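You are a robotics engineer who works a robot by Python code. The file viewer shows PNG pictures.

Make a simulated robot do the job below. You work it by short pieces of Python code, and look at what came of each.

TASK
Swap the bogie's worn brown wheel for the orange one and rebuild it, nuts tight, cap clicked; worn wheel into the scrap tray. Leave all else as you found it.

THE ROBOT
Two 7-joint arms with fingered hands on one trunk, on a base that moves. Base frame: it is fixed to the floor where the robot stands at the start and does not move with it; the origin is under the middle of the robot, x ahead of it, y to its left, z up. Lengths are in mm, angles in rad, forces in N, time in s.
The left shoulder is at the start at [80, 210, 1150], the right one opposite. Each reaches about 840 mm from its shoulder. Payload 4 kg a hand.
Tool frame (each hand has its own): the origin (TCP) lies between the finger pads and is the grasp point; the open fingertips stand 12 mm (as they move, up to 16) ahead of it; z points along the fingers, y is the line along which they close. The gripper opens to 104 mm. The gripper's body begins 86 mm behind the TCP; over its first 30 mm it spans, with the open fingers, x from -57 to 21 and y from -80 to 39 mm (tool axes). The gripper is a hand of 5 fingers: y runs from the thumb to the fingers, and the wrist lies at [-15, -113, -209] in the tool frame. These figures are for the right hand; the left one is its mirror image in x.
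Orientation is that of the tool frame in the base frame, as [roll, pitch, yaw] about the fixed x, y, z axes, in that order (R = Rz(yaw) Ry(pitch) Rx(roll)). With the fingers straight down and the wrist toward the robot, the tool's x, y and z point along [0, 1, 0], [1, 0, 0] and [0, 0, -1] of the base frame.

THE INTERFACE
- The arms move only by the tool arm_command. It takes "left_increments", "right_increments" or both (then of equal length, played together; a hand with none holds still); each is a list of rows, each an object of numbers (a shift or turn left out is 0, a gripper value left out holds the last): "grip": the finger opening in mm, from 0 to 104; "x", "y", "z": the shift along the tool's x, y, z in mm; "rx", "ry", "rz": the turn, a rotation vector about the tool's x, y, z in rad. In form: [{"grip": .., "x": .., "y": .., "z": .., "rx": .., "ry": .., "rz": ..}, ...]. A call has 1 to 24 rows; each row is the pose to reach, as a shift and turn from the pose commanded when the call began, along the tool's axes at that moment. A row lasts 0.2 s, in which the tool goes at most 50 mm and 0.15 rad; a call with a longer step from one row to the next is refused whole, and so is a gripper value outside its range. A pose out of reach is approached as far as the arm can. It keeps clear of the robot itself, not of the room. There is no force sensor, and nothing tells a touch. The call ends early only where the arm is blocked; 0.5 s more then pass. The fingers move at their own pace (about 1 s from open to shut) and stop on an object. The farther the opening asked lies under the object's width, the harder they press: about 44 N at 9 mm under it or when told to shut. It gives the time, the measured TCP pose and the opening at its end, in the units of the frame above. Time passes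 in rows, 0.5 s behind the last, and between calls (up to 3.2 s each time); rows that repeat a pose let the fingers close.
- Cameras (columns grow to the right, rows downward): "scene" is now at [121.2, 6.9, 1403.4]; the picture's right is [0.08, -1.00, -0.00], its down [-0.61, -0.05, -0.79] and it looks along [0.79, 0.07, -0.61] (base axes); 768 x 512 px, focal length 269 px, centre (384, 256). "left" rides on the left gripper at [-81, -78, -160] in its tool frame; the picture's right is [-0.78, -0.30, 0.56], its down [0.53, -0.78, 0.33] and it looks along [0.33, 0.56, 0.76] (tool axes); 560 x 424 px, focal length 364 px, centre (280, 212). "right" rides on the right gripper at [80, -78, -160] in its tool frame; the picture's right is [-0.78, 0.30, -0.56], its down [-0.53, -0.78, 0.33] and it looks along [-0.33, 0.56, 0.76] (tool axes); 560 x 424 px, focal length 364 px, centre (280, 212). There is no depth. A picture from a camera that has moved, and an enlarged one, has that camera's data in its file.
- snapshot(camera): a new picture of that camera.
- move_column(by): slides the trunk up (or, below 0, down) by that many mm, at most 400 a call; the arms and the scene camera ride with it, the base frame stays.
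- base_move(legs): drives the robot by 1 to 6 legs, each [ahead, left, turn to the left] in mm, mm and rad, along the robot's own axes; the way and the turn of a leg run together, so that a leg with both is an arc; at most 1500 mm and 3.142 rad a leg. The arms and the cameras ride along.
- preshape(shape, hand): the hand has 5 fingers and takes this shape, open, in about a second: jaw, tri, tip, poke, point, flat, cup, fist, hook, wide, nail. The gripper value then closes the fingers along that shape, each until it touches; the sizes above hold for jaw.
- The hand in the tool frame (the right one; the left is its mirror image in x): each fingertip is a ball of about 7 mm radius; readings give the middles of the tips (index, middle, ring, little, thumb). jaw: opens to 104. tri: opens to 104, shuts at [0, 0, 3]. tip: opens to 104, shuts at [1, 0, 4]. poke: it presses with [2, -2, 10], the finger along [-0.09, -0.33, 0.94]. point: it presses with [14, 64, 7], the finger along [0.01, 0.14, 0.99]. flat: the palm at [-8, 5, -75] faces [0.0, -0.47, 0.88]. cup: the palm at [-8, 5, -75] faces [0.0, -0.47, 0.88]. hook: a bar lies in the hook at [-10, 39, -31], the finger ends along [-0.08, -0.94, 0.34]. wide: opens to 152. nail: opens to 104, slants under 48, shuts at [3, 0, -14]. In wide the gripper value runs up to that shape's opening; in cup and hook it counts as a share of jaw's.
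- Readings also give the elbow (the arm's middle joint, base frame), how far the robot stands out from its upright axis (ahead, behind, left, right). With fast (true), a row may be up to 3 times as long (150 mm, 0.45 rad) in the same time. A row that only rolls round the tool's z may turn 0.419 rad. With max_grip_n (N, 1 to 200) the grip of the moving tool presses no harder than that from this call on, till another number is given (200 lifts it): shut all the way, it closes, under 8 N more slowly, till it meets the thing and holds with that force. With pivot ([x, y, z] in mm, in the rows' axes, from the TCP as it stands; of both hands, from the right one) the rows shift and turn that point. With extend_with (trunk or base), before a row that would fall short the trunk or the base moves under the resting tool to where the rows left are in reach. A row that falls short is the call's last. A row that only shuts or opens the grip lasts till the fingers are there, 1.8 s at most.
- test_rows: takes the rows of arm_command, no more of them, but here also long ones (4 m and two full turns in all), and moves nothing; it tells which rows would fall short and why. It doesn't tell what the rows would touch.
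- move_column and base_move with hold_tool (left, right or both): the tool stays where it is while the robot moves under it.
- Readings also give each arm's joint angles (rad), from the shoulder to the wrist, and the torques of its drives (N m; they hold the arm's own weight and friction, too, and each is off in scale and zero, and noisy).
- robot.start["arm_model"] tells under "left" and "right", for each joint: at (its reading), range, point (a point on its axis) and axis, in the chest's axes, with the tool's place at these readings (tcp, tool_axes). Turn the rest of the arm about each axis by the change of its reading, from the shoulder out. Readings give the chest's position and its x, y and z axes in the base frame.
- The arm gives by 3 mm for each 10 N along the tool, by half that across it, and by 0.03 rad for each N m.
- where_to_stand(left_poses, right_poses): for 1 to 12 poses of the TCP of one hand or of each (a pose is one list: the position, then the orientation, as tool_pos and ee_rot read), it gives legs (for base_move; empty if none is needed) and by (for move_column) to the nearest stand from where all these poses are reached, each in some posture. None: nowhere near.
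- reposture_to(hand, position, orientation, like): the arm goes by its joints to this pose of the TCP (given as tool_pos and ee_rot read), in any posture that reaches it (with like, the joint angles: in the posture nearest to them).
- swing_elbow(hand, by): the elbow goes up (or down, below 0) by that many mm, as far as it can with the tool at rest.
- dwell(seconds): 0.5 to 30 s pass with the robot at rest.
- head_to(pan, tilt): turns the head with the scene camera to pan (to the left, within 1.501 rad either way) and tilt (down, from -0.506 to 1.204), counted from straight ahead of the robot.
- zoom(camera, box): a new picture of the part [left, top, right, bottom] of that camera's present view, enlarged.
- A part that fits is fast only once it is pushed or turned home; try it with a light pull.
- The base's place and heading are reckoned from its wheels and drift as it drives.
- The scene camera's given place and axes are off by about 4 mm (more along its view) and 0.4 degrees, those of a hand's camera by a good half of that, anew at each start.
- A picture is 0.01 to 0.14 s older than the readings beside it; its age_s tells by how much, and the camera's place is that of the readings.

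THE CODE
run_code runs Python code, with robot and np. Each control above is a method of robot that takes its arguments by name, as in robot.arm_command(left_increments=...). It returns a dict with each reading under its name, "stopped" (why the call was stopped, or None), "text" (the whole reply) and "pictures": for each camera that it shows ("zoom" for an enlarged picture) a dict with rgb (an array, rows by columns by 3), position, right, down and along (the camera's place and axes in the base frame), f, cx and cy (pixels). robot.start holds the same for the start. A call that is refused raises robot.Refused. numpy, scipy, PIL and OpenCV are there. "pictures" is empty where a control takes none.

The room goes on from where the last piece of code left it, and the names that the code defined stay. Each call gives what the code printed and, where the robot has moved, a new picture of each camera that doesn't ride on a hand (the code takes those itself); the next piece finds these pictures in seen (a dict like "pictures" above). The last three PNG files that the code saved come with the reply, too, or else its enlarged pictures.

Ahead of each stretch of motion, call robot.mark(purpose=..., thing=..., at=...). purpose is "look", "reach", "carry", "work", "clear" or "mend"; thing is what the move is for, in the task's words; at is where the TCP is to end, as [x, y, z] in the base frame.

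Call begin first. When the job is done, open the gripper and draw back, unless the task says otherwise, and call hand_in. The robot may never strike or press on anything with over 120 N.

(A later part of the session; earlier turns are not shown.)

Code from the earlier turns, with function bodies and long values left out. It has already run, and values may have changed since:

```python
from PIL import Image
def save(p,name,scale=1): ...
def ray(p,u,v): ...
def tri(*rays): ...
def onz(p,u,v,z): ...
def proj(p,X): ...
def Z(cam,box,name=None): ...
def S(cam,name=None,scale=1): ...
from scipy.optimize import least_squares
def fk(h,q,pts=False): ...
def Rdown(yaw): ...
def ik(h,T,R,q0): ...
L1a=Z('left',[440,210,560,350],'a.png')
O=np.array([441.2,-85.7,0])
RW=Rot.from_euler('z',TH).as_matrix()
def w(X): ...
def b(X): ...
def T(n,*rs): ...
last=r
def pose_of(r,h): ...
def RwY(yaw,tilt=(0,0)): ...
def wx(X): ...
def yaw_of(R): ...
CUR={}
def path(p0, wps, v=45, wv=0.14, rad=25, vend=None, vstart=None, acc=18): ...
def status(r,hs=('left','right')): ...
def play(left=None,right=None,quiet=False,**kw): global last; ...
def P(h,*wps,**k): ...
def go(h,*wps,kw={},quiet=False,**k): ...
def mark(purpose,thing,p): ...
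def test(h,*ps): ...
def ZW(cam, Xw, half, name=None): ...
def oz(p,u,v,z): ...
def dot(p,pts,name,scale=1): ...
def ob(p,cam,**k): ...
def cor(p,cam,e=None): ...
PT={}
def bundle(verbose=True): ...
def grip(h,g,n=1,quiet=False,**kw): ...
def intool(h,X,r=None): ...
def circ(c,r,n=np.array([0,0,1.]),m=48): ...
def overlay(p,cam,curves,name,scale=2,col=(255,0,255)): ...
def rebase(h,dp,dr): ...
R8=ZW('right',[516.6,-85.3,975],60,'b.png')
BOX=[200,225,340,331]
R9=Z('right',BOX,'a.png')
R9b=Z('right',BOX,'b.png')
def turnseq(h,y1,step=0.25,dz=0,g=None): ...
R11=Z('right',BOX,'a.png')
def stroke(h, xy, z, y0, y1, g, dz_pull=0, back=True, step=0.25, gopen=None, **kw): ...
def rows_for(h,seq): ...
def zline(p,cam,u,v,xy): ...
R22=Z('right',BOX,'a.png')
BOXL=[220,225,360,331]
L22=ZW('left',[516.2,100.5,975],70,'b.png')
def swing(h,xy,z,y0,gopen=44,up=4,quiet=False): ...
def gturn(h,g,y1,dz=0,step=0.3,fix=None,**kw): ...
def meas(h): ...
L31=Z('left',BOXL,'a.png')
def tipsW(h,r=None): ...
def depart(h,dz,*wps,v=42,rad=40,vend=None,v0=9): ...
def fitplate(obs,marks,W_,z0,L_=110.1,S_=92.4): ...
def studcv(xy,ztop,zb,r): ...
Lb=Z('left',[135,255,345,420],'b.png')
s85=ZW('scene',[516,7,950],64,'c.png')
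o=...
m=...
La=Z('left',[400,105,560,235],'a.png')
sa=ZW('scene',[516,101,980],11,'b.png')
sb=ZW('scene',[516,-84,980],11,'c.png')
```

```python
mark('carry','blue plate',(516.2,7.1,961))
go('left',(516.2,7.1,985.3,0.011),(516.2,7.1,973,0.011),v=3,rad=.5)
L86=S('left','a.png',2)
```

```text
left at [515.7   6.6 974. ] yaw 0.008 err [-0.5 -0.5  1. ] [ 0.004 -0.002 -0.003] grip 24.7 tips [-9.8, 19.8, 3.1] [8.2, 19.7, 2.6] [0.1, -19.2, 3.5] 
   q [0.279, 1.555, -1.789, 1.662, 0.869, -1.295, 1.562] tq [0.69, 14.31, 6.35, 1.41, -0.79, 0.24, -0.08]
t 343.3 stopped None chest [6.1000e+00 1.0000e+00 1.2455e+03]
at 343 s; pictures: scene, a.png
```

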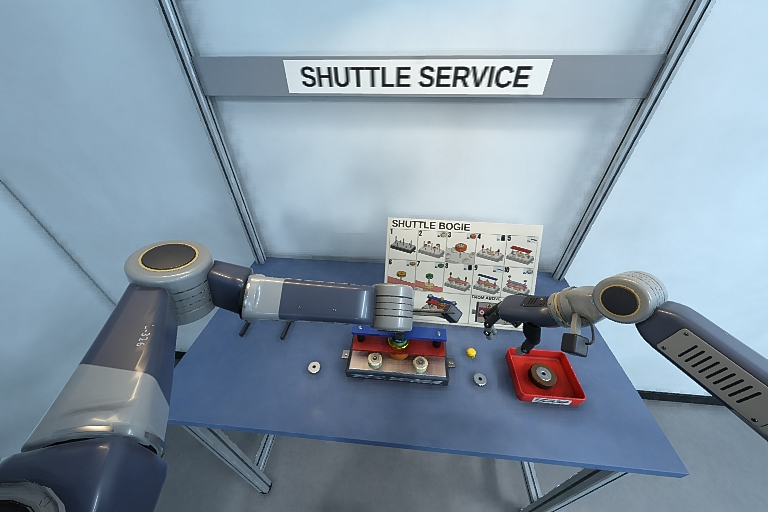

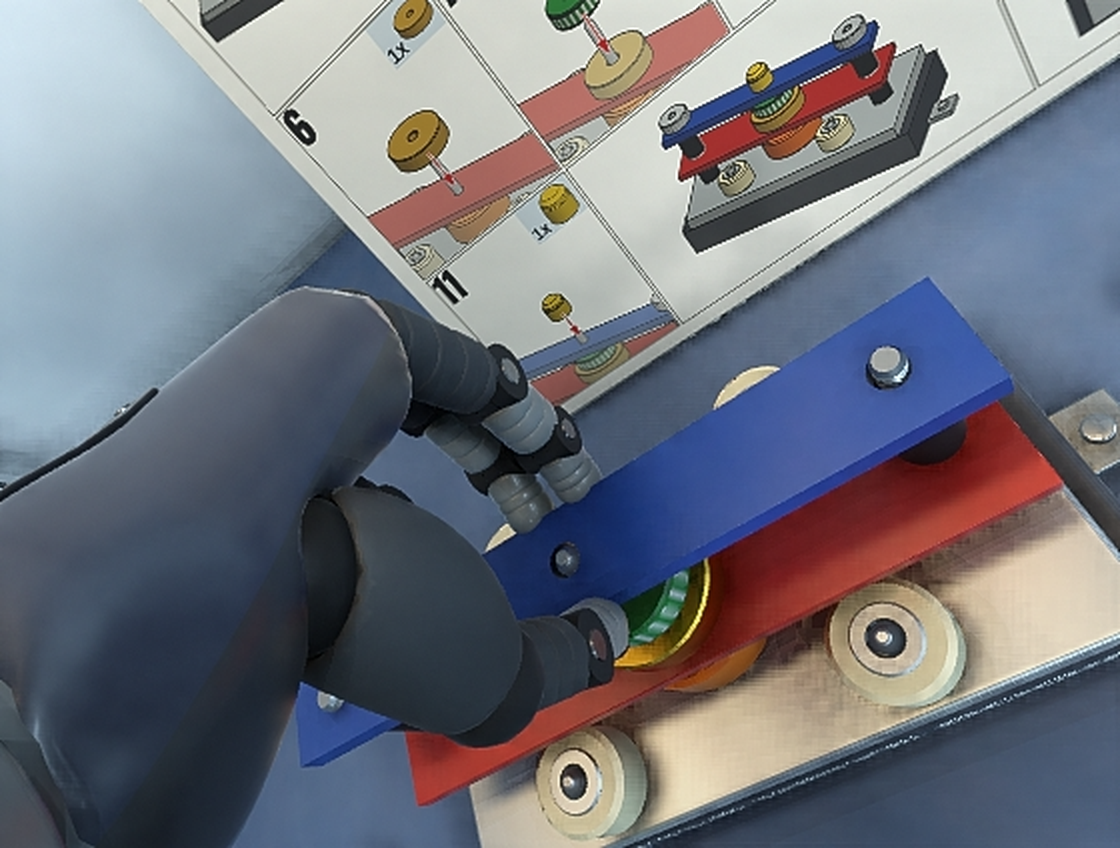

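```python
go('left',(516.2,7.3,961.8,0.008),v=5,vend=3)
mark('clear','blue plate',(516.2,7.3,1000))
grip('left',48,quiet=True)
XL=oz(cor(L31,'left'),237,217,863.6);XR=oz(cor(R22,'right'),306,203,863.4);print(XL,XR)
mark('reach','nuts',(XR[0],XR[1],885))
sl=P('left',(516.2,7.3,992,0.008),v=16,vstart=4,vend=14,acc=7)
sl+=path(sl[-1][0],[(515,14,1010,0,46),(XL[0]+1,XL[1],1005,-0.2),(XL[0]+1,XL[1],886,-0.2)],v=42,vstart=14,rad=35,vend=6)
sr=[(CUR['right'].copy(),None)]*4+P('right',(XR[0],XR[1],930,0.2),(XR[0],XR[1],886,0.2),v=36,rad=25,vend=6)
play(left=sl,right=sr)
R87=ZW('right',[XR[0],XR[1],860],60,'a.png');L87=ZW('left',[XL[0],XL[1],860],60,'b.png');s87=ZW('scene',[516,7,930],64,'c.png')
```

```text
left at [514.6   6.5 962.8] yaw 0.007 err [-1.6 -0.8  1. ] [ 0.003 -0.005 -0.001] grip 24.8 tips [-8.9, 19.9, 3.4] [8.2, 19.7, 2.6] [0.1, -19.2, 3.5] 
   q [0.278, 1.534, -1.805, 1.656, 0.84, -1.286, 1.574] tq [1.05, 12.9, 5.04, 1.59, -0.24, 0.1, -0.08]
t 344.4 stopped None chest [5.8000e+00 1.0000e+00 1.2456e+03]
[469.38 215.79 863.6 ] [ 474.97 -192.57  863.4 ]
left at [469.3 216.3 885.7] yaw -0.200 err [-1.1  0.5 -0.3] [-0.003 -0.001  0.   ] grip 45.7 tips [-9.4, 30.2, 5.7] [8.5, 29.5, 4.0] [-0.1, -30.8, 3.1] 
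   q [1.117, 1.368, -2.04, 1.894, 0.62, -0.766, 1.031] tq [1.32, 11.47, 6.1, 3.27, -0.39, 0.42, -0.02]
right at [ 474.  -191.3  884.8] yaw 0.199 err [-1.   1.3 -1.2] [ 0.004 -0.004 -0.001] grip 42.4 tips [9.0, 29.5, 4.0] [-9.3, 28.7, 3.7] [-0.1, -29.7, 2.9] 
   q [1.178, 1.018, -1.817, 1.883, 0.565, -1.007, 0.714] tq [0.22, 11.88, 4.69, 3.97, -0.71, 0.46, -0.12]
t 349.1 stopped None chest [   6.5    2.5 1247.5]
at 349 s; pictures: scene, a.png, b.png, c.png
```

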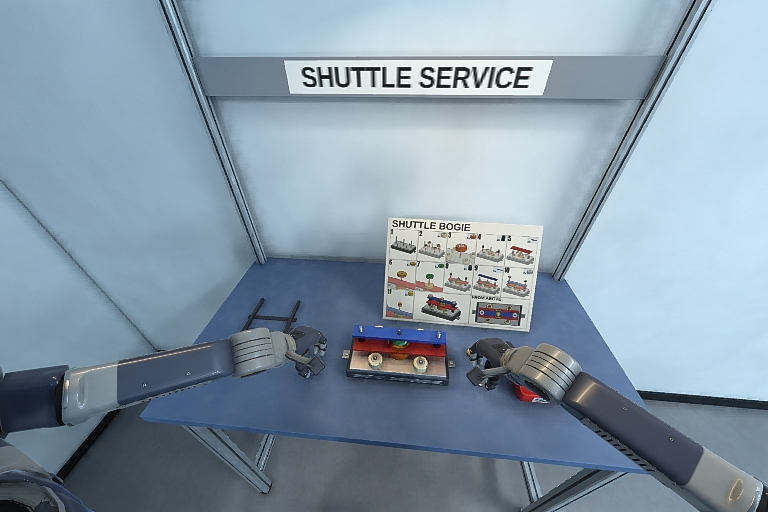

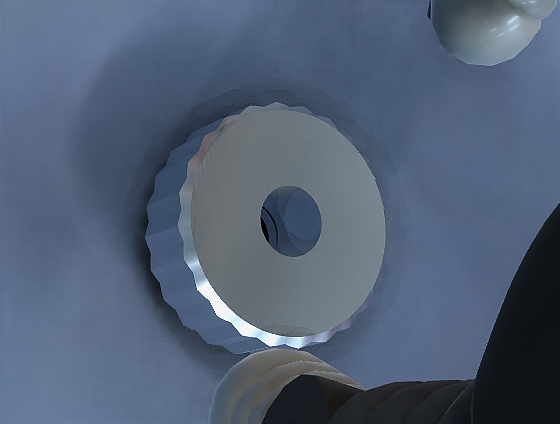

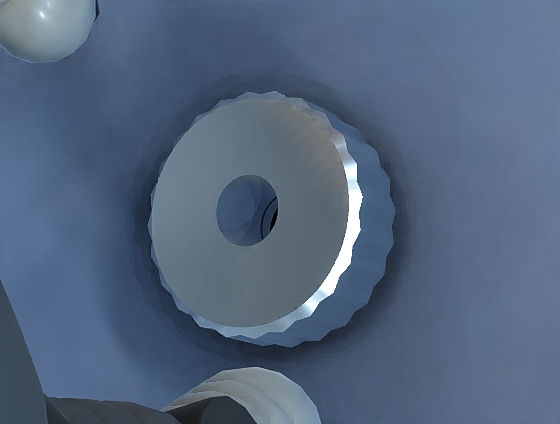

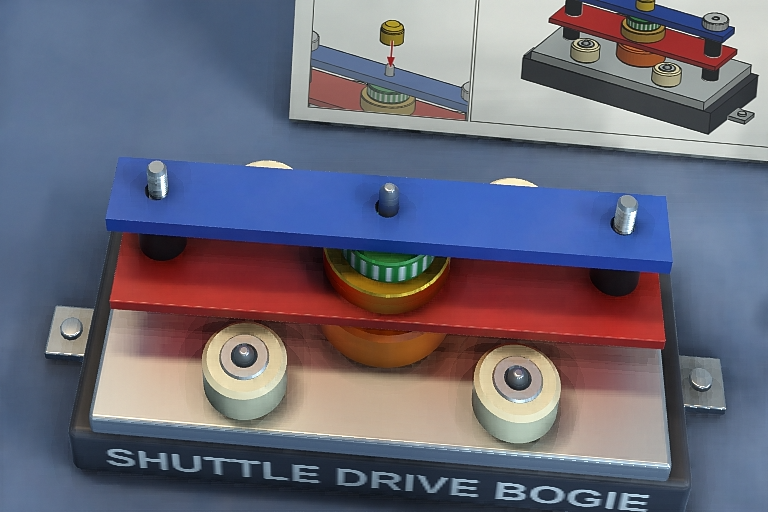

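```python
XR=oz(cor(R87,'right'),291,221,863.4);XL=oz(cor(L87,'left'),247,210,863.8);print(XR,XL)
tR=XR[:2]-(meas('right')[:2]-CUR['right'][:2])*.6;tL=XL[:2]-(meas('left')[:2]-CUR['left'][:2])*.8
play(right=P('right',(*tR,861.6,0.2),v=9),left=P('left',(*tL,862.3,-0.2),v=9))
play(right=[(CUR['right'].copy(),21.5)],left=[(CUR['left'].copy(),21.5)],max_grip_n=20)
R88=Z('right',BOX,'a.png');L88=Z('left',BOXL);r88=last
mark('carry','right nut',(516.6,-85,991))
sr=depart('right',10,(tR[0],tR[1],1005,0.7),(516.6,-85,1010,2.2),(516.6,-85,990,2.3),v=40,vend=4,v0=6,rad=30)
sl=depart('left',10,(480,228,1010,-0.6),v=30,v0=6)
play(right=sr,left=sl)
R89=Z('right',BOX,'b.png');s89=ZW('scene',[516,-84,975],25,'c.png')
```

```text
[ 473.04 -191.75  863.4 ] [469.37 216.74 863.8 ]
left at [468.4 217.6 861.8] yaw -0.199 err [-1.9  1.3 -0.5] [-0.002 -0.003  0.001] grip 46.7 tips [-8.6, 30.2, 4.4] [8.5, 29.5, 4.0] [0.9, -30.3, 3.0] 
   q [1.11, 1.326, -2.08, 1.854, 0.559, -0.74, 1.054] tq [0.61, 10.6, 5.13, 3.5, -0.24, 0.42, -0.02]
right at [ 473.6 -191.7  861.9] yaw 0.199 err [-0.   0.8  0.3] [ 0.004 -0.004 -0.001] grip 43.6 tips [9.0, 29.5, 4.0] [-9.3, 28.7, 3.7] [-0.1, -29.7, 2.9] 
   q [1.19, 0.979, -1.854, 1.847, 0.522, -0.969, 0.709] tq [-0.19, 11.13, 3.91, 3.48, -0.4, 0.2, -0.11]
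t 350.9 stopped None chest [   4.1    3.  1244.2]
left at [468.9 216.7 862.2] yaw -0.199 err [-1.3  0.4 -0.1] [-0.004 -0.003  0.001] grip 24.2 tips [-8.8, 18.5, 3.3] [9.1, 18.9, 3.6] [-1.5, -17.9, 1.9] 
   q [1.11, 1.325, -2.079, 1.852, 0.557, -0.74, 1.054] tq [1.62, 10.29, 5.29, 3.69, -0.22, 0.49, -0.1]
right at [ 474.1 -191.6  861.5] yaw 0.199 err [ 0.5  0.9 -0.1] [ 0.004 -0.004 -0.001] grip 25.1 tips [8.5, 19.0, 3.7] [-9.5, 20.4, 3.0] [0.5, -16.8, 1.7] 
   q [1.192, 0.977, -1.855, 1.847, 0.518, -0.967, 0.709] tq [0.24, 10.87, 4.04, 3.66, -0.52, 0.31, -0.05]
t 352.0 stopped None chest [   4.     3.3 1243.6]
left at [ 478.2  229.6 1009.6] yaw -0.598 err [-1.8  1.6 -0.4] [-0.003 -0.     0.002] grip 25.2 tips [-9.5, 17.3, 3.9] [8.9, 18.9, 3.8] [1.1, -20.5, 2.6] 
   q [1.229, 1.326, -1.491, 1.876, 1.344, -1.07, 0.026] tq [1.15, 10.9, 6.43, 2.22, 0.2, 0.98, -0.12]
right at [515.6 -82.9 991.1] yaw 2.299 err [-1.   2.1  1.1] [ 0.002 -0.003 -0.001] grip 24.9 tips [8.2, 18.8, 2.5] [-9.5, 20.4, 3.0] [0.4, -17.7, 1.4] 
   q [0.365, 1.403, -1.417, 0.92, 1.981, -1.693, -1.714] tq [0.2, 20.47, 4.45, 1.67, 1.3, -0.2, -0.02]
t 358.2 stopped None chest [   6.2    3.3 1245.6]
at 358 s; pictures: scene, a.png, b.png, c.png
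```

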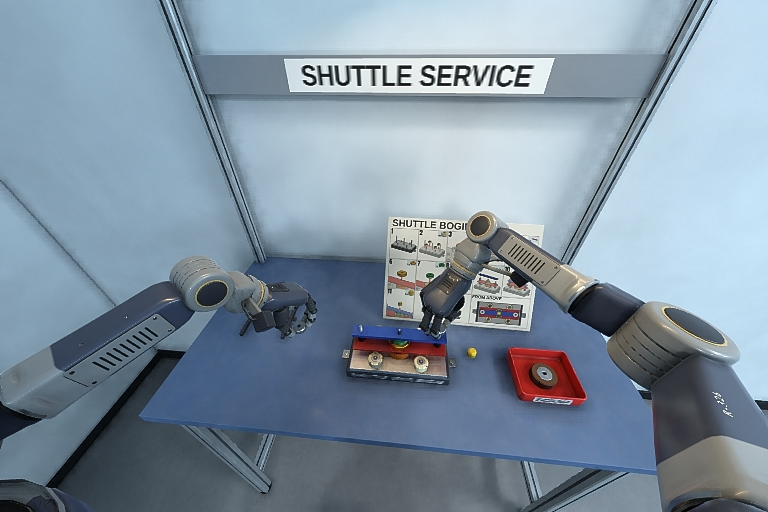

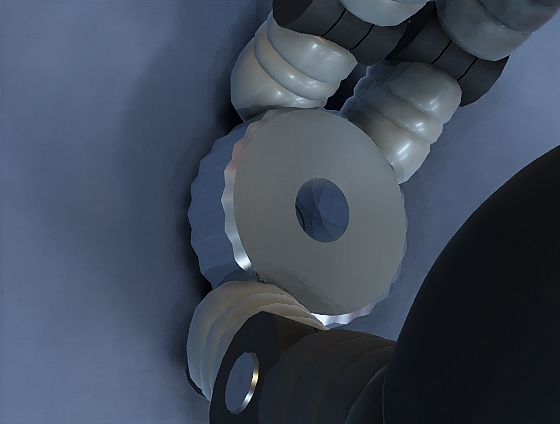

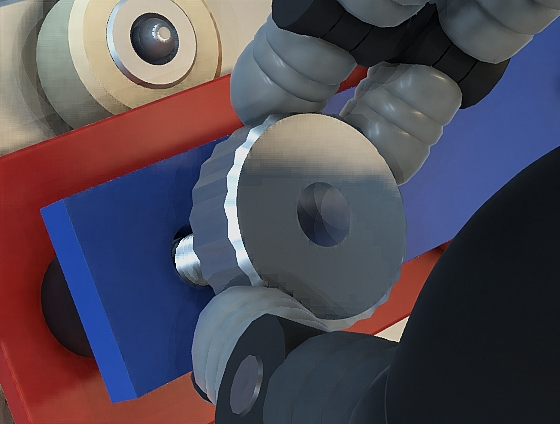

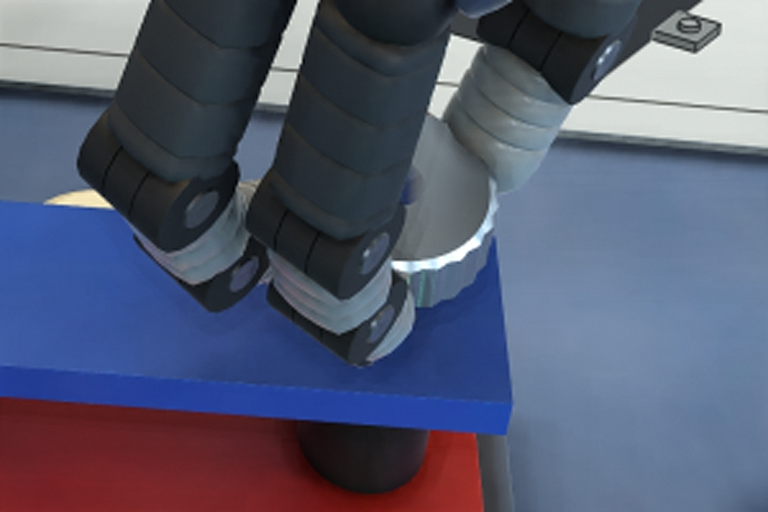

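```python
for z in (992,993,994): print(oz(cor(R89,'right'),324,214,z))
def nutcv(X,stud): return [circ([*stud,960.6],4),circ(X,4.3),circ(X,13.9),circ(X-[0,0,1.2],15.2),circ(X-[0,0,13.8],15.2),[np.array(PT['FRpin'])]]
X=oz(cor(R89,'right'),324,214,993)
cv=nutcv(X,[516,-83.7]);overlay(R89,'right',cv,'a.png',scale=2);overlay(s89,'scene',cv,'b.png',scale=1)
```

```text
[515.45 -80.82 992.  ]
[515.39 -81.54 993.  ]
[515.33 -82.27 994.  ]
at 358 s; pictures: a.png, b.png
```

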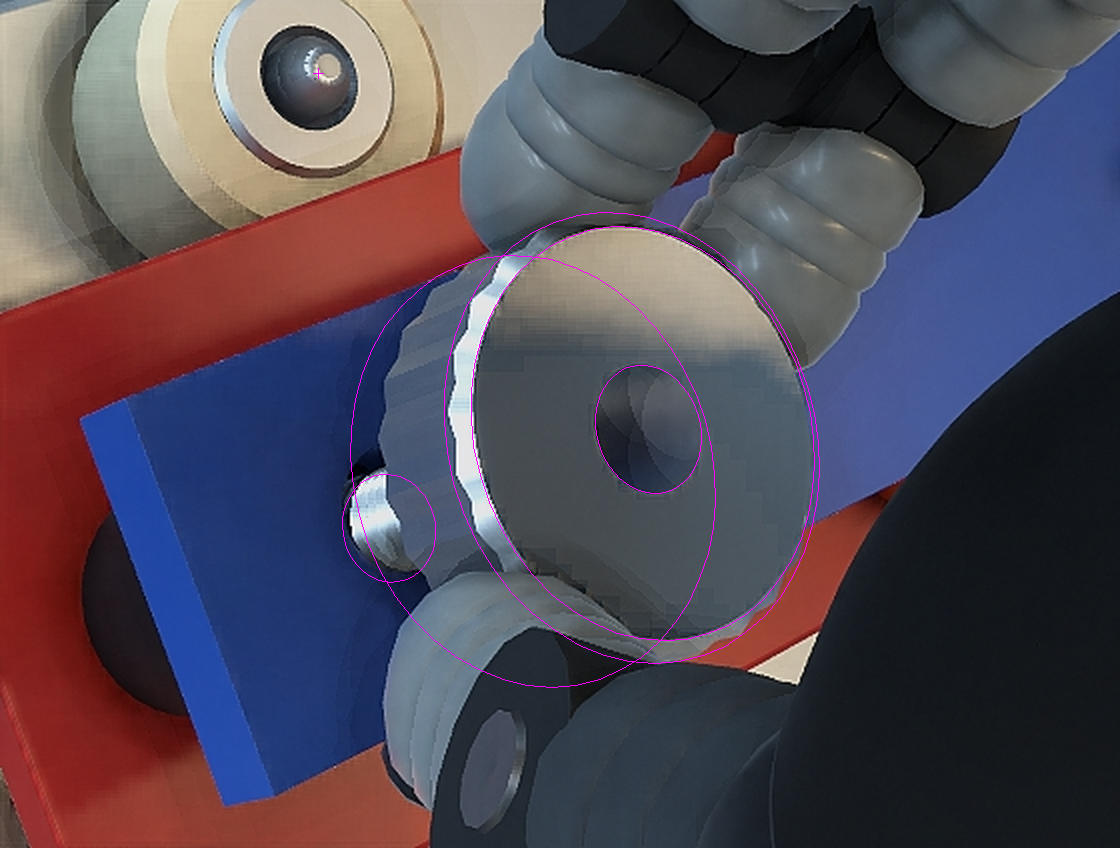

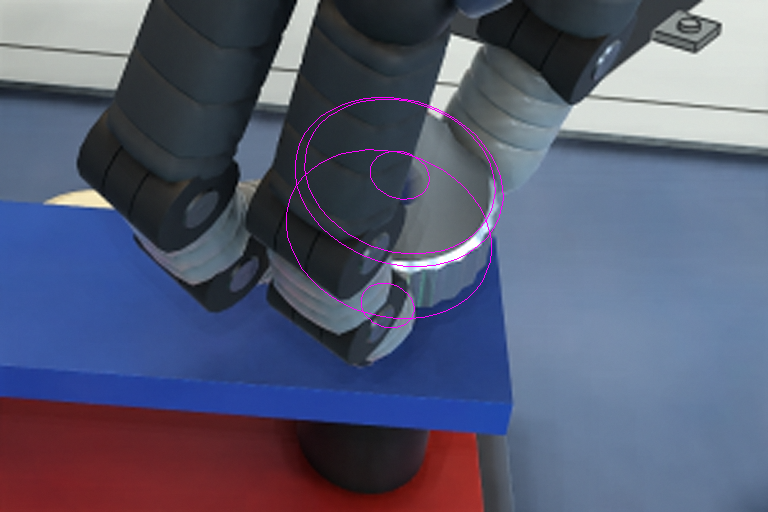

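```python
go('right',(516.9,-86.8,988.5,2.3),(516.9,-86.8,980,2.3),v=3,rad=.5)
R90=Z('right',BOX,'a.png')
```

```text
right at [516.8 -87.1 979.9] yaw 2.297 err [-0.1 -0.3 -0.1] [ 0.002 -0.003 -0.003] grip 24.5 tips [8.2, 18.8, 2.5] [-7.8, 20.4, 4.3] [0.4, -17.7, 1.4] 
   q [0.365, 1.384, -1.421, 0.909, 1.967, -1.684, -1.731] tq [-0.41, 19.9, 4.46, 1.26, 1.13, -0.25, -0.12]
t 359.5 stopped None chest [   6.1    3.2 1245.6]
at 360 s; pictures: scene, a.png
```

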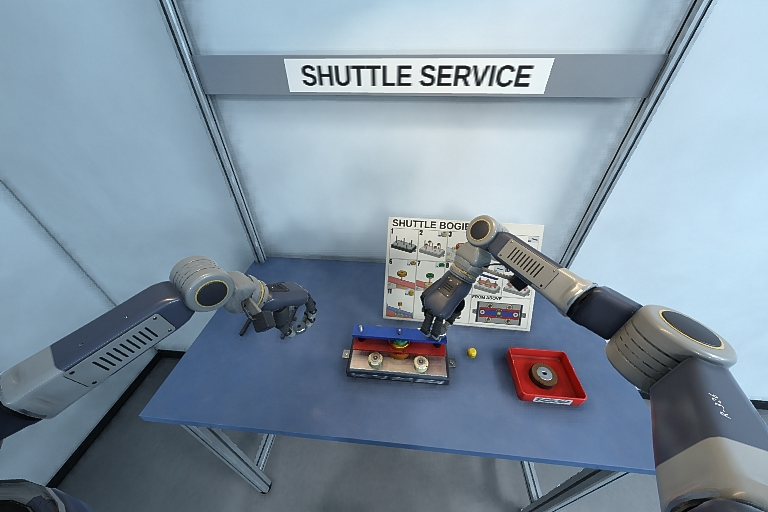

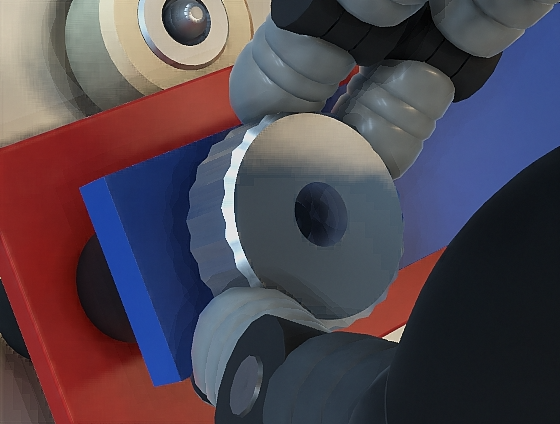

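```python
def orbit(h,off,y1,dz,step=0.145):
    # turn about a point 'off' (work frame, from the TCP)
    p=CUR[h].copy();c=p[:2]+off;d=y1-p[3];n=int(np.ceil(abs(d)/step));out=[]
    for k in range(1,n+1):
        a=d*k/n;Rz=np.array([[np.cos(a),-np.sin(a)],[np.sin(a),np.cos(a)]])
        out.append((np.r_[c-Rz@off,p[2]+dz*k/n,p[3]+a],None))
    return out
mark('work','right nut',(516.8,-85,974))
go('right',(516.9,-86.6,974.8,2.3),v=2)
R91=Z('right',[265,262,305,298],'a.png')
play(right=orbit('right',np.array([-0.3,1.6]),-1.15,-0.7))
R92=Z('right',BOX,'b.png');Z('right',[265,262,305,298],'c.png')
turned={'right':-3.45,'left':0}
```

```text
right at [515.8 -85.4 978.3] yaw 2.299 err [-1.1  1.2  3.5] [ 0.005 -0.003 -0.001] grip 24.5 tips [8.7, 18.6, 4.3] [-9.3, 19.3, 3.4] [0.9, -16.8, 2.3] 
   q [0.361, 1.379, -1.421, 0.906, 1.963, -1.684, -1.737] tq [-0.48, 17.04, 3.21, 1.24, 0.56, 0.24, -0.16]
t 360.6 stopped None chest [   4.1    3.  1244.8]
right at [515.6 -82.2 978.5] yaw -1.150 err [-1.2  1.2  4.4] [-0.002 -0.004  0.   ] grip 24.5 tips [7.2, 17.8, 3.4] [-9.3, 19.3, 3.4] [1.6, -17.7, 2.3] 
   q [0.161, 1.464, -1.644, 1.389, 1.014, -1.943, 2.321] tq [0.57, 15.57, 2.71, -0.04, -0.37, -0.53, -0.14]
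t 365.9 stopped None chest [   4.3    3.9 1241.8]
at 366 s; pictures: scene, a.png, b.png, c.png
```

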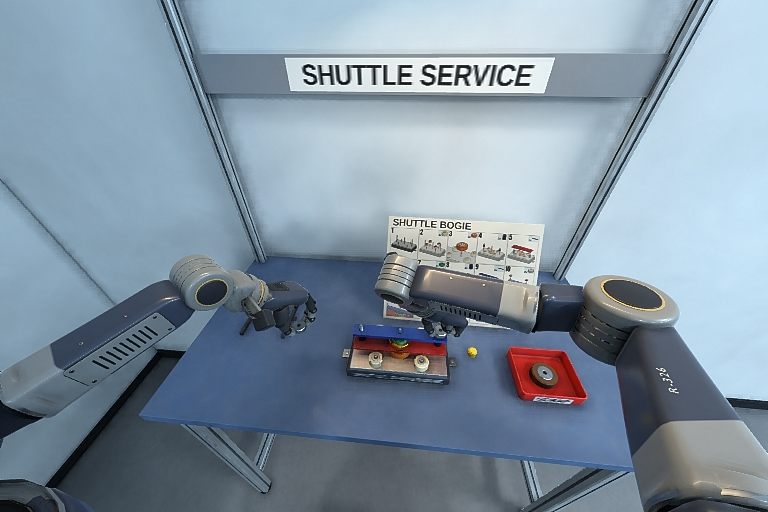

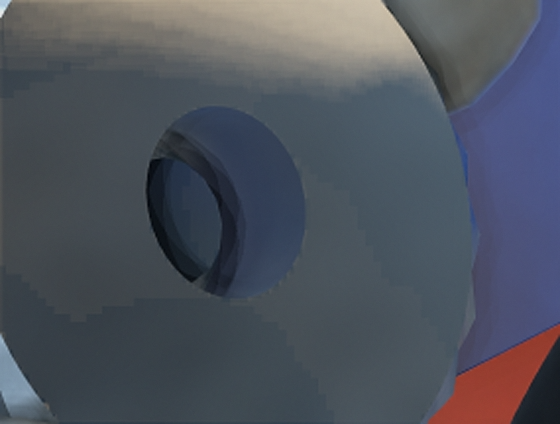

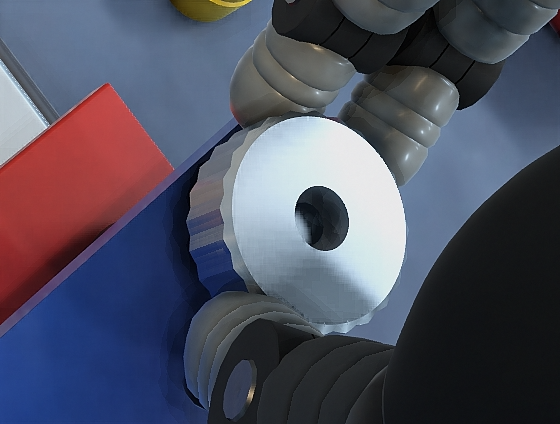

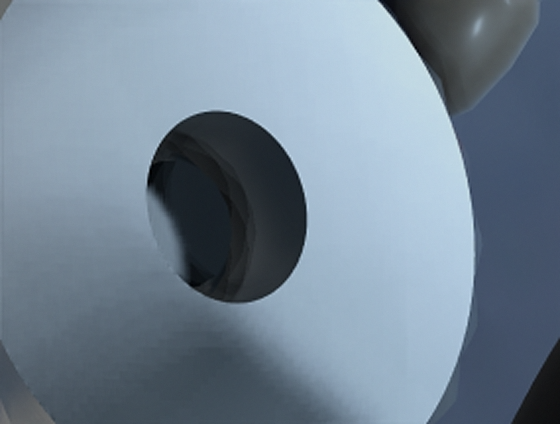

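```python
xy=np.array([517.0,-85.0])
for k in range(4):
    swing('right',xy,974.8-.7*k,2.6,quiet=True)
    gturn('right',22,-1.1,dz=-0.5,step=0.3,max_grip_n=22,quiet=k<3)
R93=Z('right',BOX,'b.png');Z('right',[265,262,305,298],'c.png');print(turned)
```

```text
right at [513.6 -84.  973.5] yaw -1.093 err [-3.4  1.   1.3] [-0.002  0.     0.007] grip 20.8 tips [9.0, 20.6, 4.8] [-9.2, 18.3, 3.8] [-4.5, -20.2, 2.8] 
   q [0.175, 1.525, -1.742, 1.426, 1.086, -1.852, 2.327] tq [-0.06, 20.03, 5.36, -0.4, -2.27, 0.15, 0.3]
t 402.6 stopped None chest [   4.2    2.4 1245.6]
{'right': np.float64(-18.25), 'left': 0}
at 403 s; pictures: scene, b.png, c.png
```

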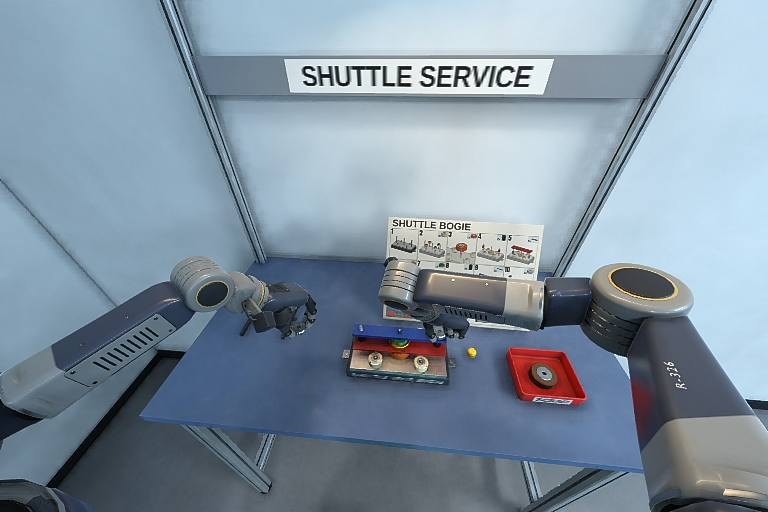

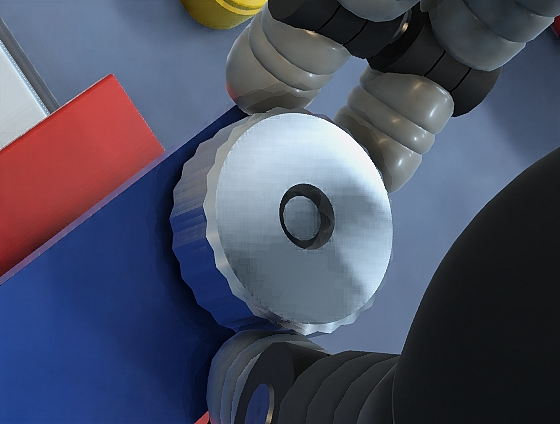

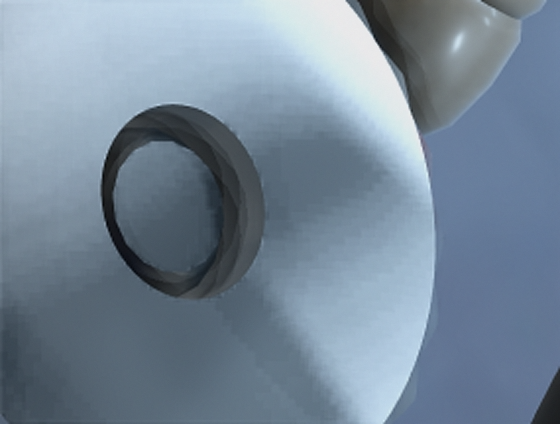

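```python
HB=[262,262,302,298]
for k in range(2):
    swing('right',xy,972.0-.5*k,2.6,quiet=False)
    gturn('right',22,-1.1,dz=0,step=0.3,max_grip_n=24)
    Z('right',HB,'ab'[k]+'.png')
R94=Z('right',BOX,'c.png');print(turned)
```

```text
right at [515.8 -83.6 971.8] yaw 2.600 err [-1.2  1.4 -0.2] [ 0.004 -0.001  0.   ] grip 44.0 tips [9.2, 28.8, 3.4] [-9.5, 28.9, 4.5] [-0.1, -29.7, 2.9] 
   q [0.236, 1.454, -1.573, 0.747, 2.061, -1.796, -2.047] tq [0.06, 20.72, 3.38, 0.98, 0.87, -0.3, -0.03]
t 406.6 stopped None chest [   5.3    2.1 1243.1]
right at [513.6 -85.6 972.2] yaw -1.097 err [-3.4 -0.6  0.2] [-0.003 -0.     0.003] grip 21.4 tips [10.0, 21.7, 5.4] [-9.3, 17.9, 4.0] [-5.3, -21.2, 3.2] 
   q [0.173, 1.536, -1.742, 1.424, 1.096, -1.855, 2.327] tq [0.28, 20.96, 5.15, -0.7, -2.66, 0.14, 0.32]
t 410.9 stopped None chest [   5.     4.1 1241.8]
right at [516.5 -85.1 971.8] yaw 2.600 err [-0.5 -0.1  0.3] [ 0.003 -0.005  0.   ] grip 43.7 tips [9.0, 29.0, 3.7] [-9.1, 28.2, 4.0] [-0.5, -30.1, 2.6] 
   q [0.236, 1.449, -1.567, 0.747, 2.053, -1.791, -2.047] tq [0.09, 20.57, 4.19, 0.83, 0.9, -0.29, -0.11]
t 415.0 stopped None chest [   5.6    3.2 1244. ]
right at [515.2 -83.1 971.6] yaw -1.090 err [-1.8  1.9  0.1] [ 0.002 -0.007  0.01 ] grip 22.8 tips [10.4, 19.9, 3.8] [-8.2, 18.9, 4.2] [-6.4, -19.7, 3.1] 
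   q [0.176, 1.518, -1.742, 1.428, 1.073, -1.847, 2.33] tq [0.23, 19.06, 4.43, -0.62, -1.81, -0.19, 0.27]
t 419.4 stopped None chest [   4.8    3.2 1246.5]
{'right': np.float64(-25.65), 'left': 0}
at 419 s; pictures: scene, a.png, b.png, c.png
```

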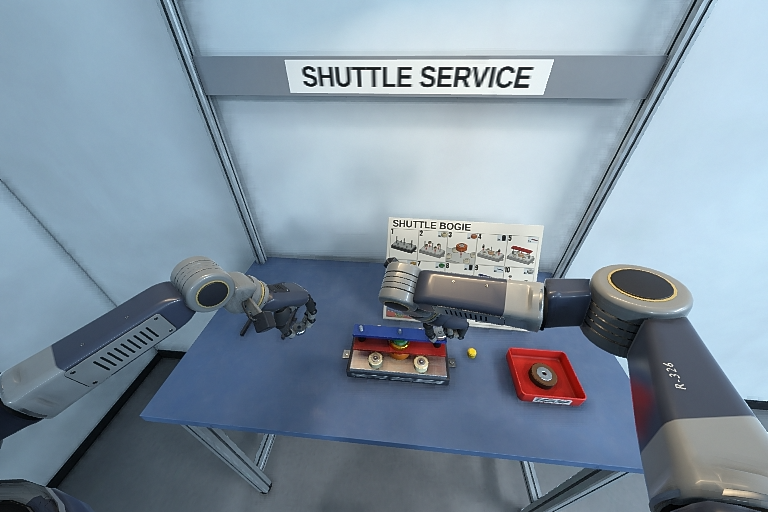

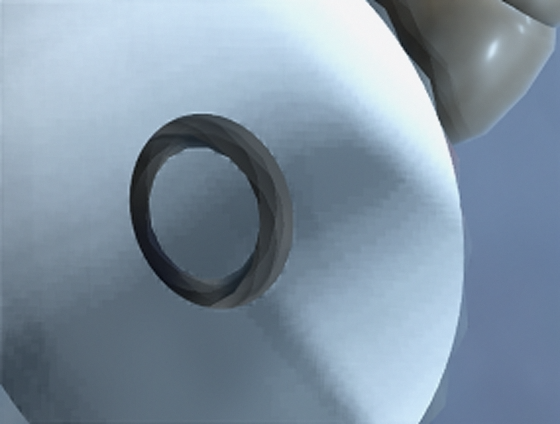

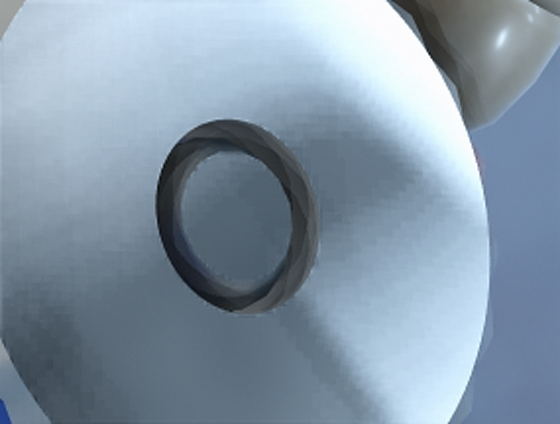

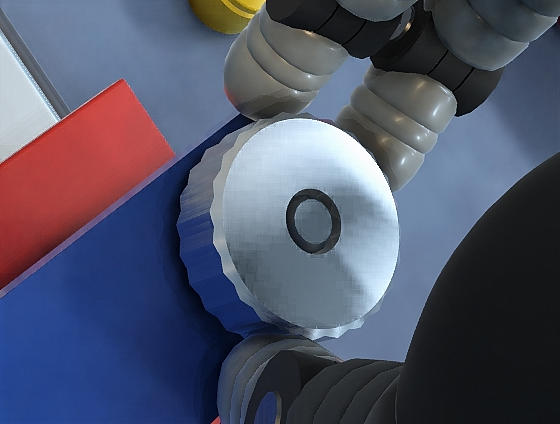

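```python
swing('right',(516.8,-84.8),971.3,2.3,quiet=True)
gturn('right',18.5,0.8,dz=0,step=0.18,max_grip_n=38)
R95=Z('right',BOX,'a.png');Z('right',HB,'b.png');r95=last
```

```text
right at [512.8 -80.1 973.2] yaw 0.801 err [-4.   4.7  1.9] [ 0.011 -0.008  0.001] grip 19.6 tips [9.2, 13.9, 3.3] [-8.0, 18.2, 4.2] [3.0, -17.8, 3.1] 
   q [0.756, 1.538, -1.761, 1.698, 1.382, -0.737, 0.216] tq [2.34, 18.02, 4.84, -2.68, -2.74, 0.21, -0.41]
t 426.6 stopped None chest [   3.5    4.3 1241. ]
at 427 s; pictures: scene, a.png, b.png
```

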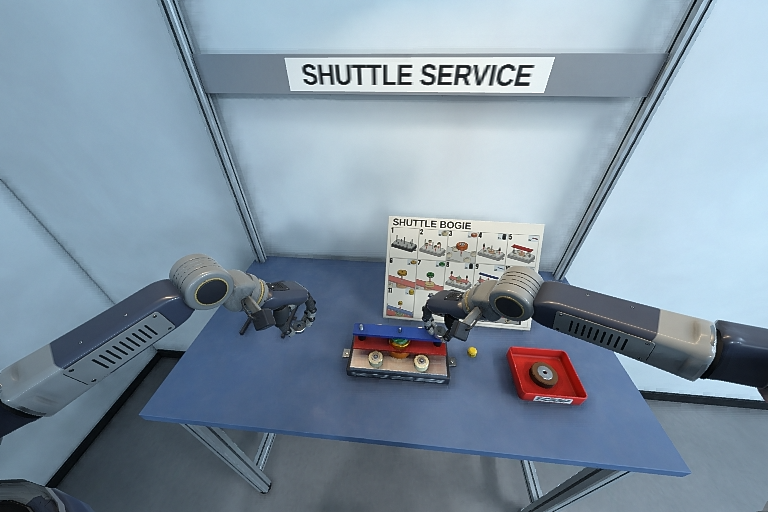

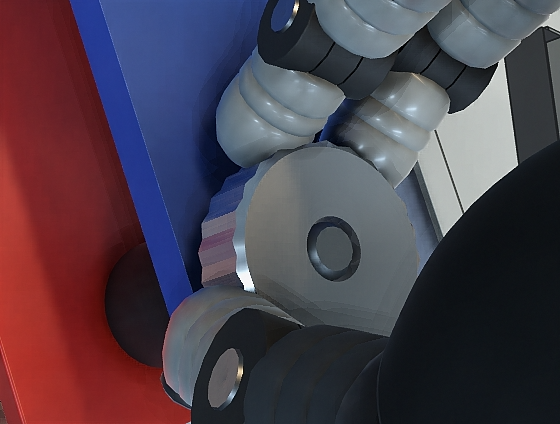

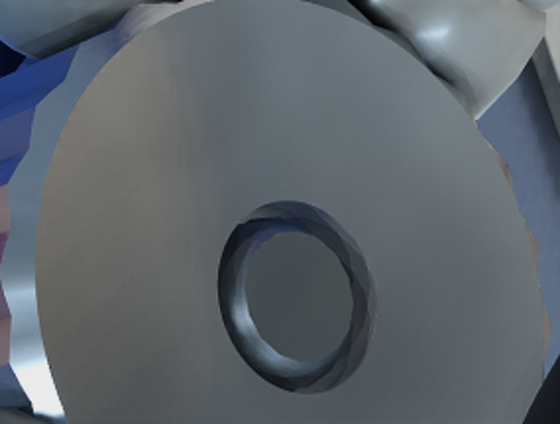

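```python
def rect(p,cam,c,z,half=19,res=14):
    # top view of the plane z around c, resampled from a picture
    import cv2
    q=cor(p,cam);n=int(2*half*res);g=(np.arange(n)-n/2)/res
    Xs=c[0]-g[:,None]+0*g[None,:];Ys=c[1]-g[None,:]+0*g[:,None]
    Pw=np.stack([Xs,Ys,np.full_like(Xs,z)],-1)@RW.T+O-q['position'];d=Pw@q['along']
    u=q['cx']+q['f']*(Pw@q['right'])/d;v=q['cy']+q['f']*(Pw@q['down'])/d
    return cv2.remap(p['rgb'].astype(np.uint8),u.astype(np.float32),v.astype(np.float32),cv2.INTER_CUBIC)
sA_=ZW('scene',[516,-84,968],14)
mark('work','right nut',CUR['right'])
play(right=turnseq('right',0.15,0.13))
R96=Z('right',BOX,'a.png');sB_=ZW('scene',[516,-84,968],14)
Image.fromarray(np.hstack([sA_['rgb'][:,100:668],sB_['rgb'][:,100:668]]).astype(np.uint8)).save('b.png')
Image.fromarray(np.hstack([rect(R95,'right',oz(cor(R95,'right'),333,248,974.2),974.2-1),rect(R96,'right',PT['Rnut'],974.2-1)])).save('c.png')
```

```text
right at [514.4 -77.4 974.1] yaw 0.154 err [-2.4  7.4  2.8] [ 0.009 -0.002  0.004] grip 18.5 tips [9.6, 12.0, 3.8] [-8.1, 20.0, 4.1] [-1.9, -17.8, 2.9] 
   q [0.623, 1.518, -1.756, 1.815, 0.855, -1.119, 1.25] tq [2.26, 16.14, 3.39, -1.55, -1.78, -1.16, -0.32]
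t 428.5 stopped None chest [   4.9    4.6 1243.1]
at 429 s; pictures: scene, a.png, b.png, c.png
```

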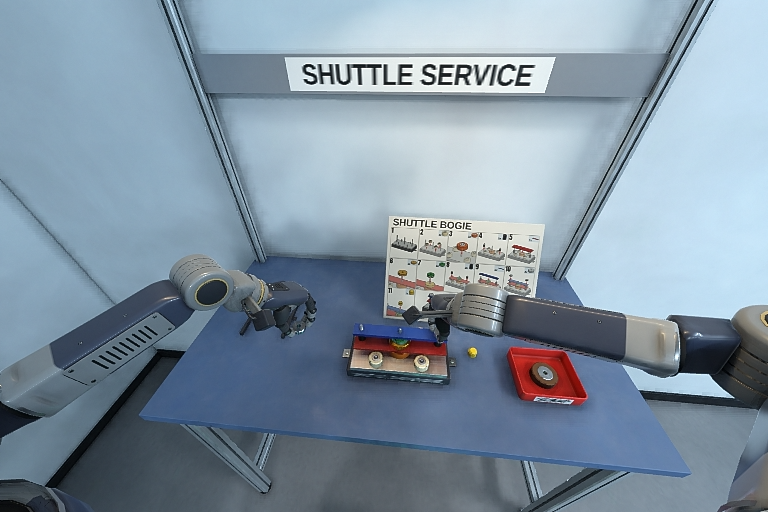

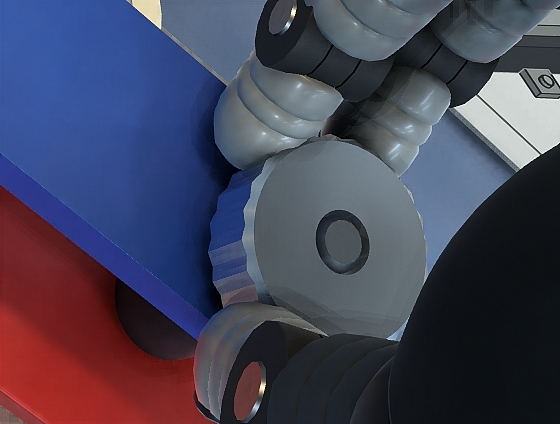

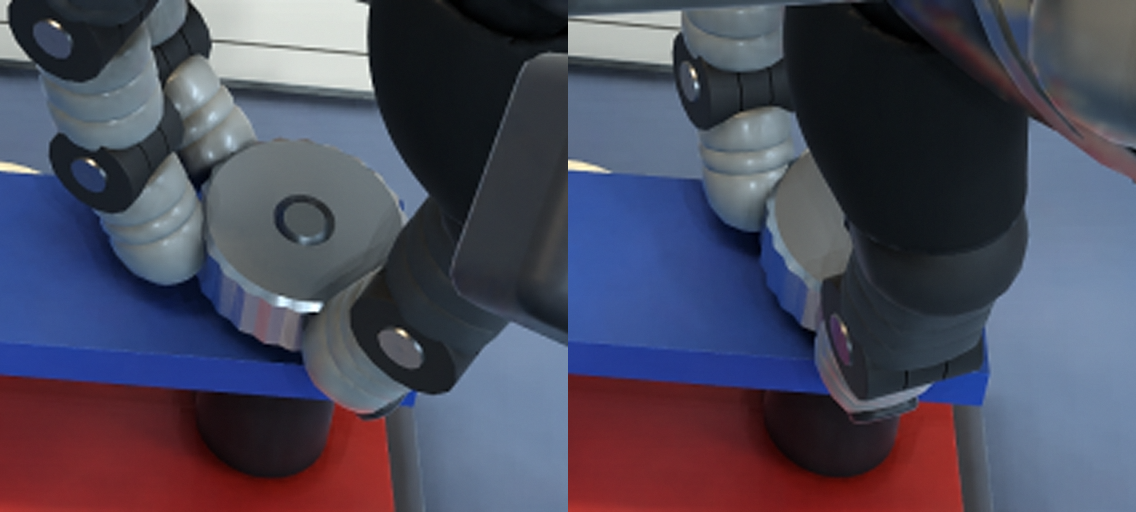

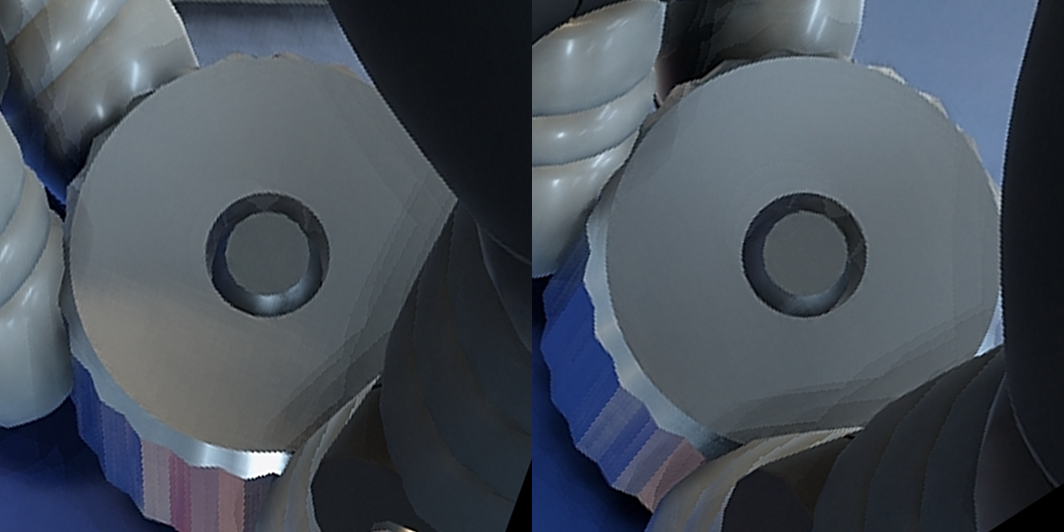

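```python
grip('right',44)
R97=Z('right',BOX,'a.png')
from scipy.ndimage import map_coordinates,gaussian_filter
def ringfit(p,cam,uv,z=974.2):
    c=oz(cor(p,cam),*uv,z);res=30;im=rect(p,cam,c,z,half=7,res=res).astype(float).mean(2);im=gaussian_filter(im,1.5);n=im.shape[0]
    out=[]
    for r0,r1,sg in ((3.7,5.1,1),(2.2,3.6,-1)):
        cc=np.array([n/2,n/2])
        for it in range(3):
            A=np.linspace(0,2*np.pi,90,endpoint=False);rs=np.linspace(r0,r1,60)*res;pts=[]
            for a in A:
                v=map_coordinates(im,[cc[0]+rs*np.sin(a),cc[1]+rs*np.cos(a)],order=1);g=sg*np.gradient(v);k=np.argmax(g)
                pts.append([cc[0]+rs[k]*np.sin(a),cc[1]+rs[k]*np.cos(a)])
            pts=np.array(pts)
            s=least_squares(lambda x:np.linalg.norm(pts-x[:2],axis=1)-x[2],[*cc,(r0+r1)/2*res],loss='cauchy',f_scale=1.5);cc=s.x[:2]
        out.append(s.x/res)
    d=-(out[1][:2]-out[0][:2]);o=wx(cor(p,cam)['position']);v=c-o;hz=v[:2]/np.linalg.norm(v[:2])
    return 'stud over nut %.2f mm, across %.2f, radii %.2f %.2f'%(d@hz*-v[2]/np.linalg.norm(v[:2]),d[0]*hz[1]-d[1]*hz[0],out[0][2],out[1][2])
for n,p,uv in (('start R8',R8,(276,235)),('start R9',R9,(318,226)),('start R9b',R9b,(321,225)),('half turn',R11,(311,226)),('R94',R94,(313,221)),('R95',R95,(333,248)),('R96',R96,(342,242))): print(n,ringfit(p,'right',uv))
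print('left start',ringfit(L22,'left',(272,212)),ringfit(L1a,'left',(443.5,172.5)))
```

```text
right at [516.2 -84.3 972.7] yaw 0.146 err [-0.6  0.5  1.4] [-0.003 -0.002 -0.004] grip 44.0 tips [9.1, 30.0, 4.1] [-9.4, 30.4, 3.0] [0.9, -30.1, 3.3] 
   q [0.625, 1.52, -1.759, 1.812, 0.855, -1.129, 1.248] tq [0.08, 15.8, 5.48, 1.02, -1.01, 0.21, -0.13]
t 430.0 stopped None chest [   4.9    2.8 1241.1]
start R8 stud over nut 0.18 mm, across -0.00, radii 4.41 3.00
start R9 stud over nut 0.18 mm, across -0.01, radii 4.39 2.98
start R9b stud over nut 0.18 mm, across -0.01, radii 4.40 2.99
half turn stud over nut -0.48 mm, across 0.00, radii 4.40 2.98
R94 stud over nut -0.10 mm, across -0.01, radii 4.39 2.98
R95 stud over nut 0.07 mm, across 0.01, radii 4.41 2.99
R96 stud over nut 0.15 mm, across 0.01, radii 4.42 3.01
left start stud over nut 0.19 mm, across -0.00, radii 4.40 3.01 stud over nut 0.16 mm, across -0.00, radii 4.36 3.02
at 430 s; pictures: scene, a.png
```

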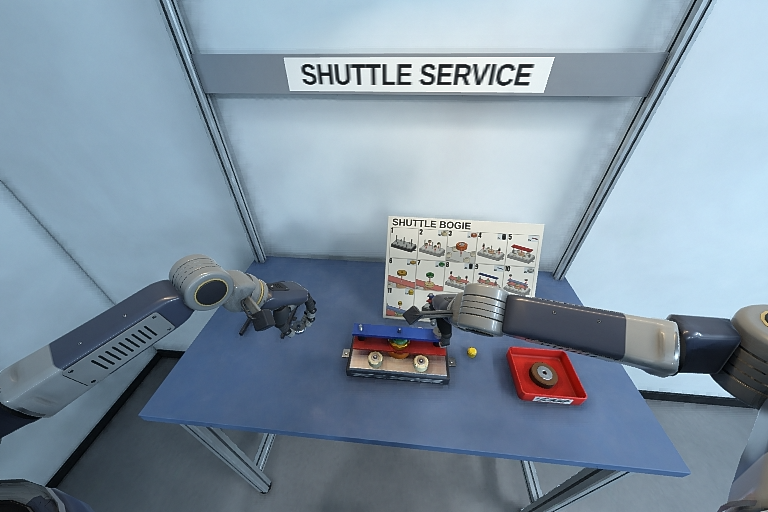

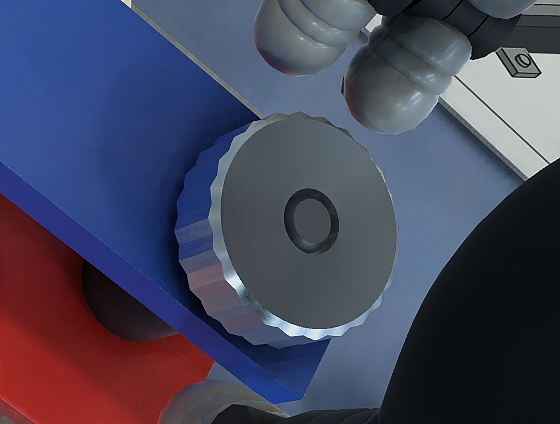

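```python
def holeuv(p,cam):
    # darkest ring near the expected place
    import cv2
    g=cv2.GaussianBlur(p['rgb'].astype(np.float32).mean(2),(0,0),1);q=cor(p,cam);c=PT['Rnut' if cam=='right' else 'Lnut'];u0,v0=proj(q,b(c))
    def ring(r): return np.array([proj(q,b(X)) for X in circ(c,r)])-[u0,v0]
    a,o_=ring(3.7),ring(5.4);best=None
    for du in range(-24,25,2):
        for dv in range(-24,25,2):
            f=lambda R_:map_coordinates(g,[R_[:,1]+v0+dv,R_[:,0]+u0+du],order=1,mode='nearest')
            sc=np.mean(np.clip((f(o_)-f(a))/f(o_),-.3,.3))
            if best is None or sc>best[0]:best=(sc,u0+du,v0+dv)
    return best[1:]
def depth(h,name=None):
    p=Z(h,BOX if h=='right' else BOXL,name);print(h,ringfit(p,h,holeuv(p,h)));return p
print(ringfit(R97,'right',holeuv(R97,'right')))
mark('work','right nut',CUR['right'])
gturn('right',20.5,-0.55,step=0.13,max_grip_n=30);R98=depth('right','a.png')
play(right=turnseq('right',-1.05,0.13));R99=depth('right','b.png')
```

```text
stud over nut 0.16 mm, across 0.00, radii 4.41 2.99
right at [518.1 -80.3 972.9] yaw -0.540 err [1.3 4.5 1.6] [ 0.002 -0.012  0.01 ] grip 23.0 tips [7.8, 14.9, 2.8] [-7.3, 21.7, 4.4] [-2.8, -19.8, 2.4] 
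   q [0.365, 1.454, -1.695, 1.677, 0.812, -1.653, 1.881] tq [1.43, 15.25, 3.45, 0.42, -0.3, -1.28, -0.04]
t 433.1 stopped None chest [   6.2    5.4 1244.3]
right stud over nut 0.23 mm, across -0.00, radii 4.41 2.99
right at [516.5 -84.  972. ] yaw -1.047 err [-0.3  0.8  0.7] [-0.004 -0.005  0.003] grip 22.5 tips [9.3, 17.8, 4.0] [-9.0, 19.1, 4.1] [-7.3, -19.3, 2.0] 
   q [0.188, 1.51, -1.716, 1.449, 1.04, -1.857, 2.283] tq [-0.1, 17.49, 4.58, 0.06, -1.48, -0.16, 0.13]
t 434.8 stopped None chest [   5.2    4.3 1241. ]
right stud over nut 0.29 mm, across -0.00, radii 4.42 3.01
at 435 s; pictures: scene, a.png, b.png
```

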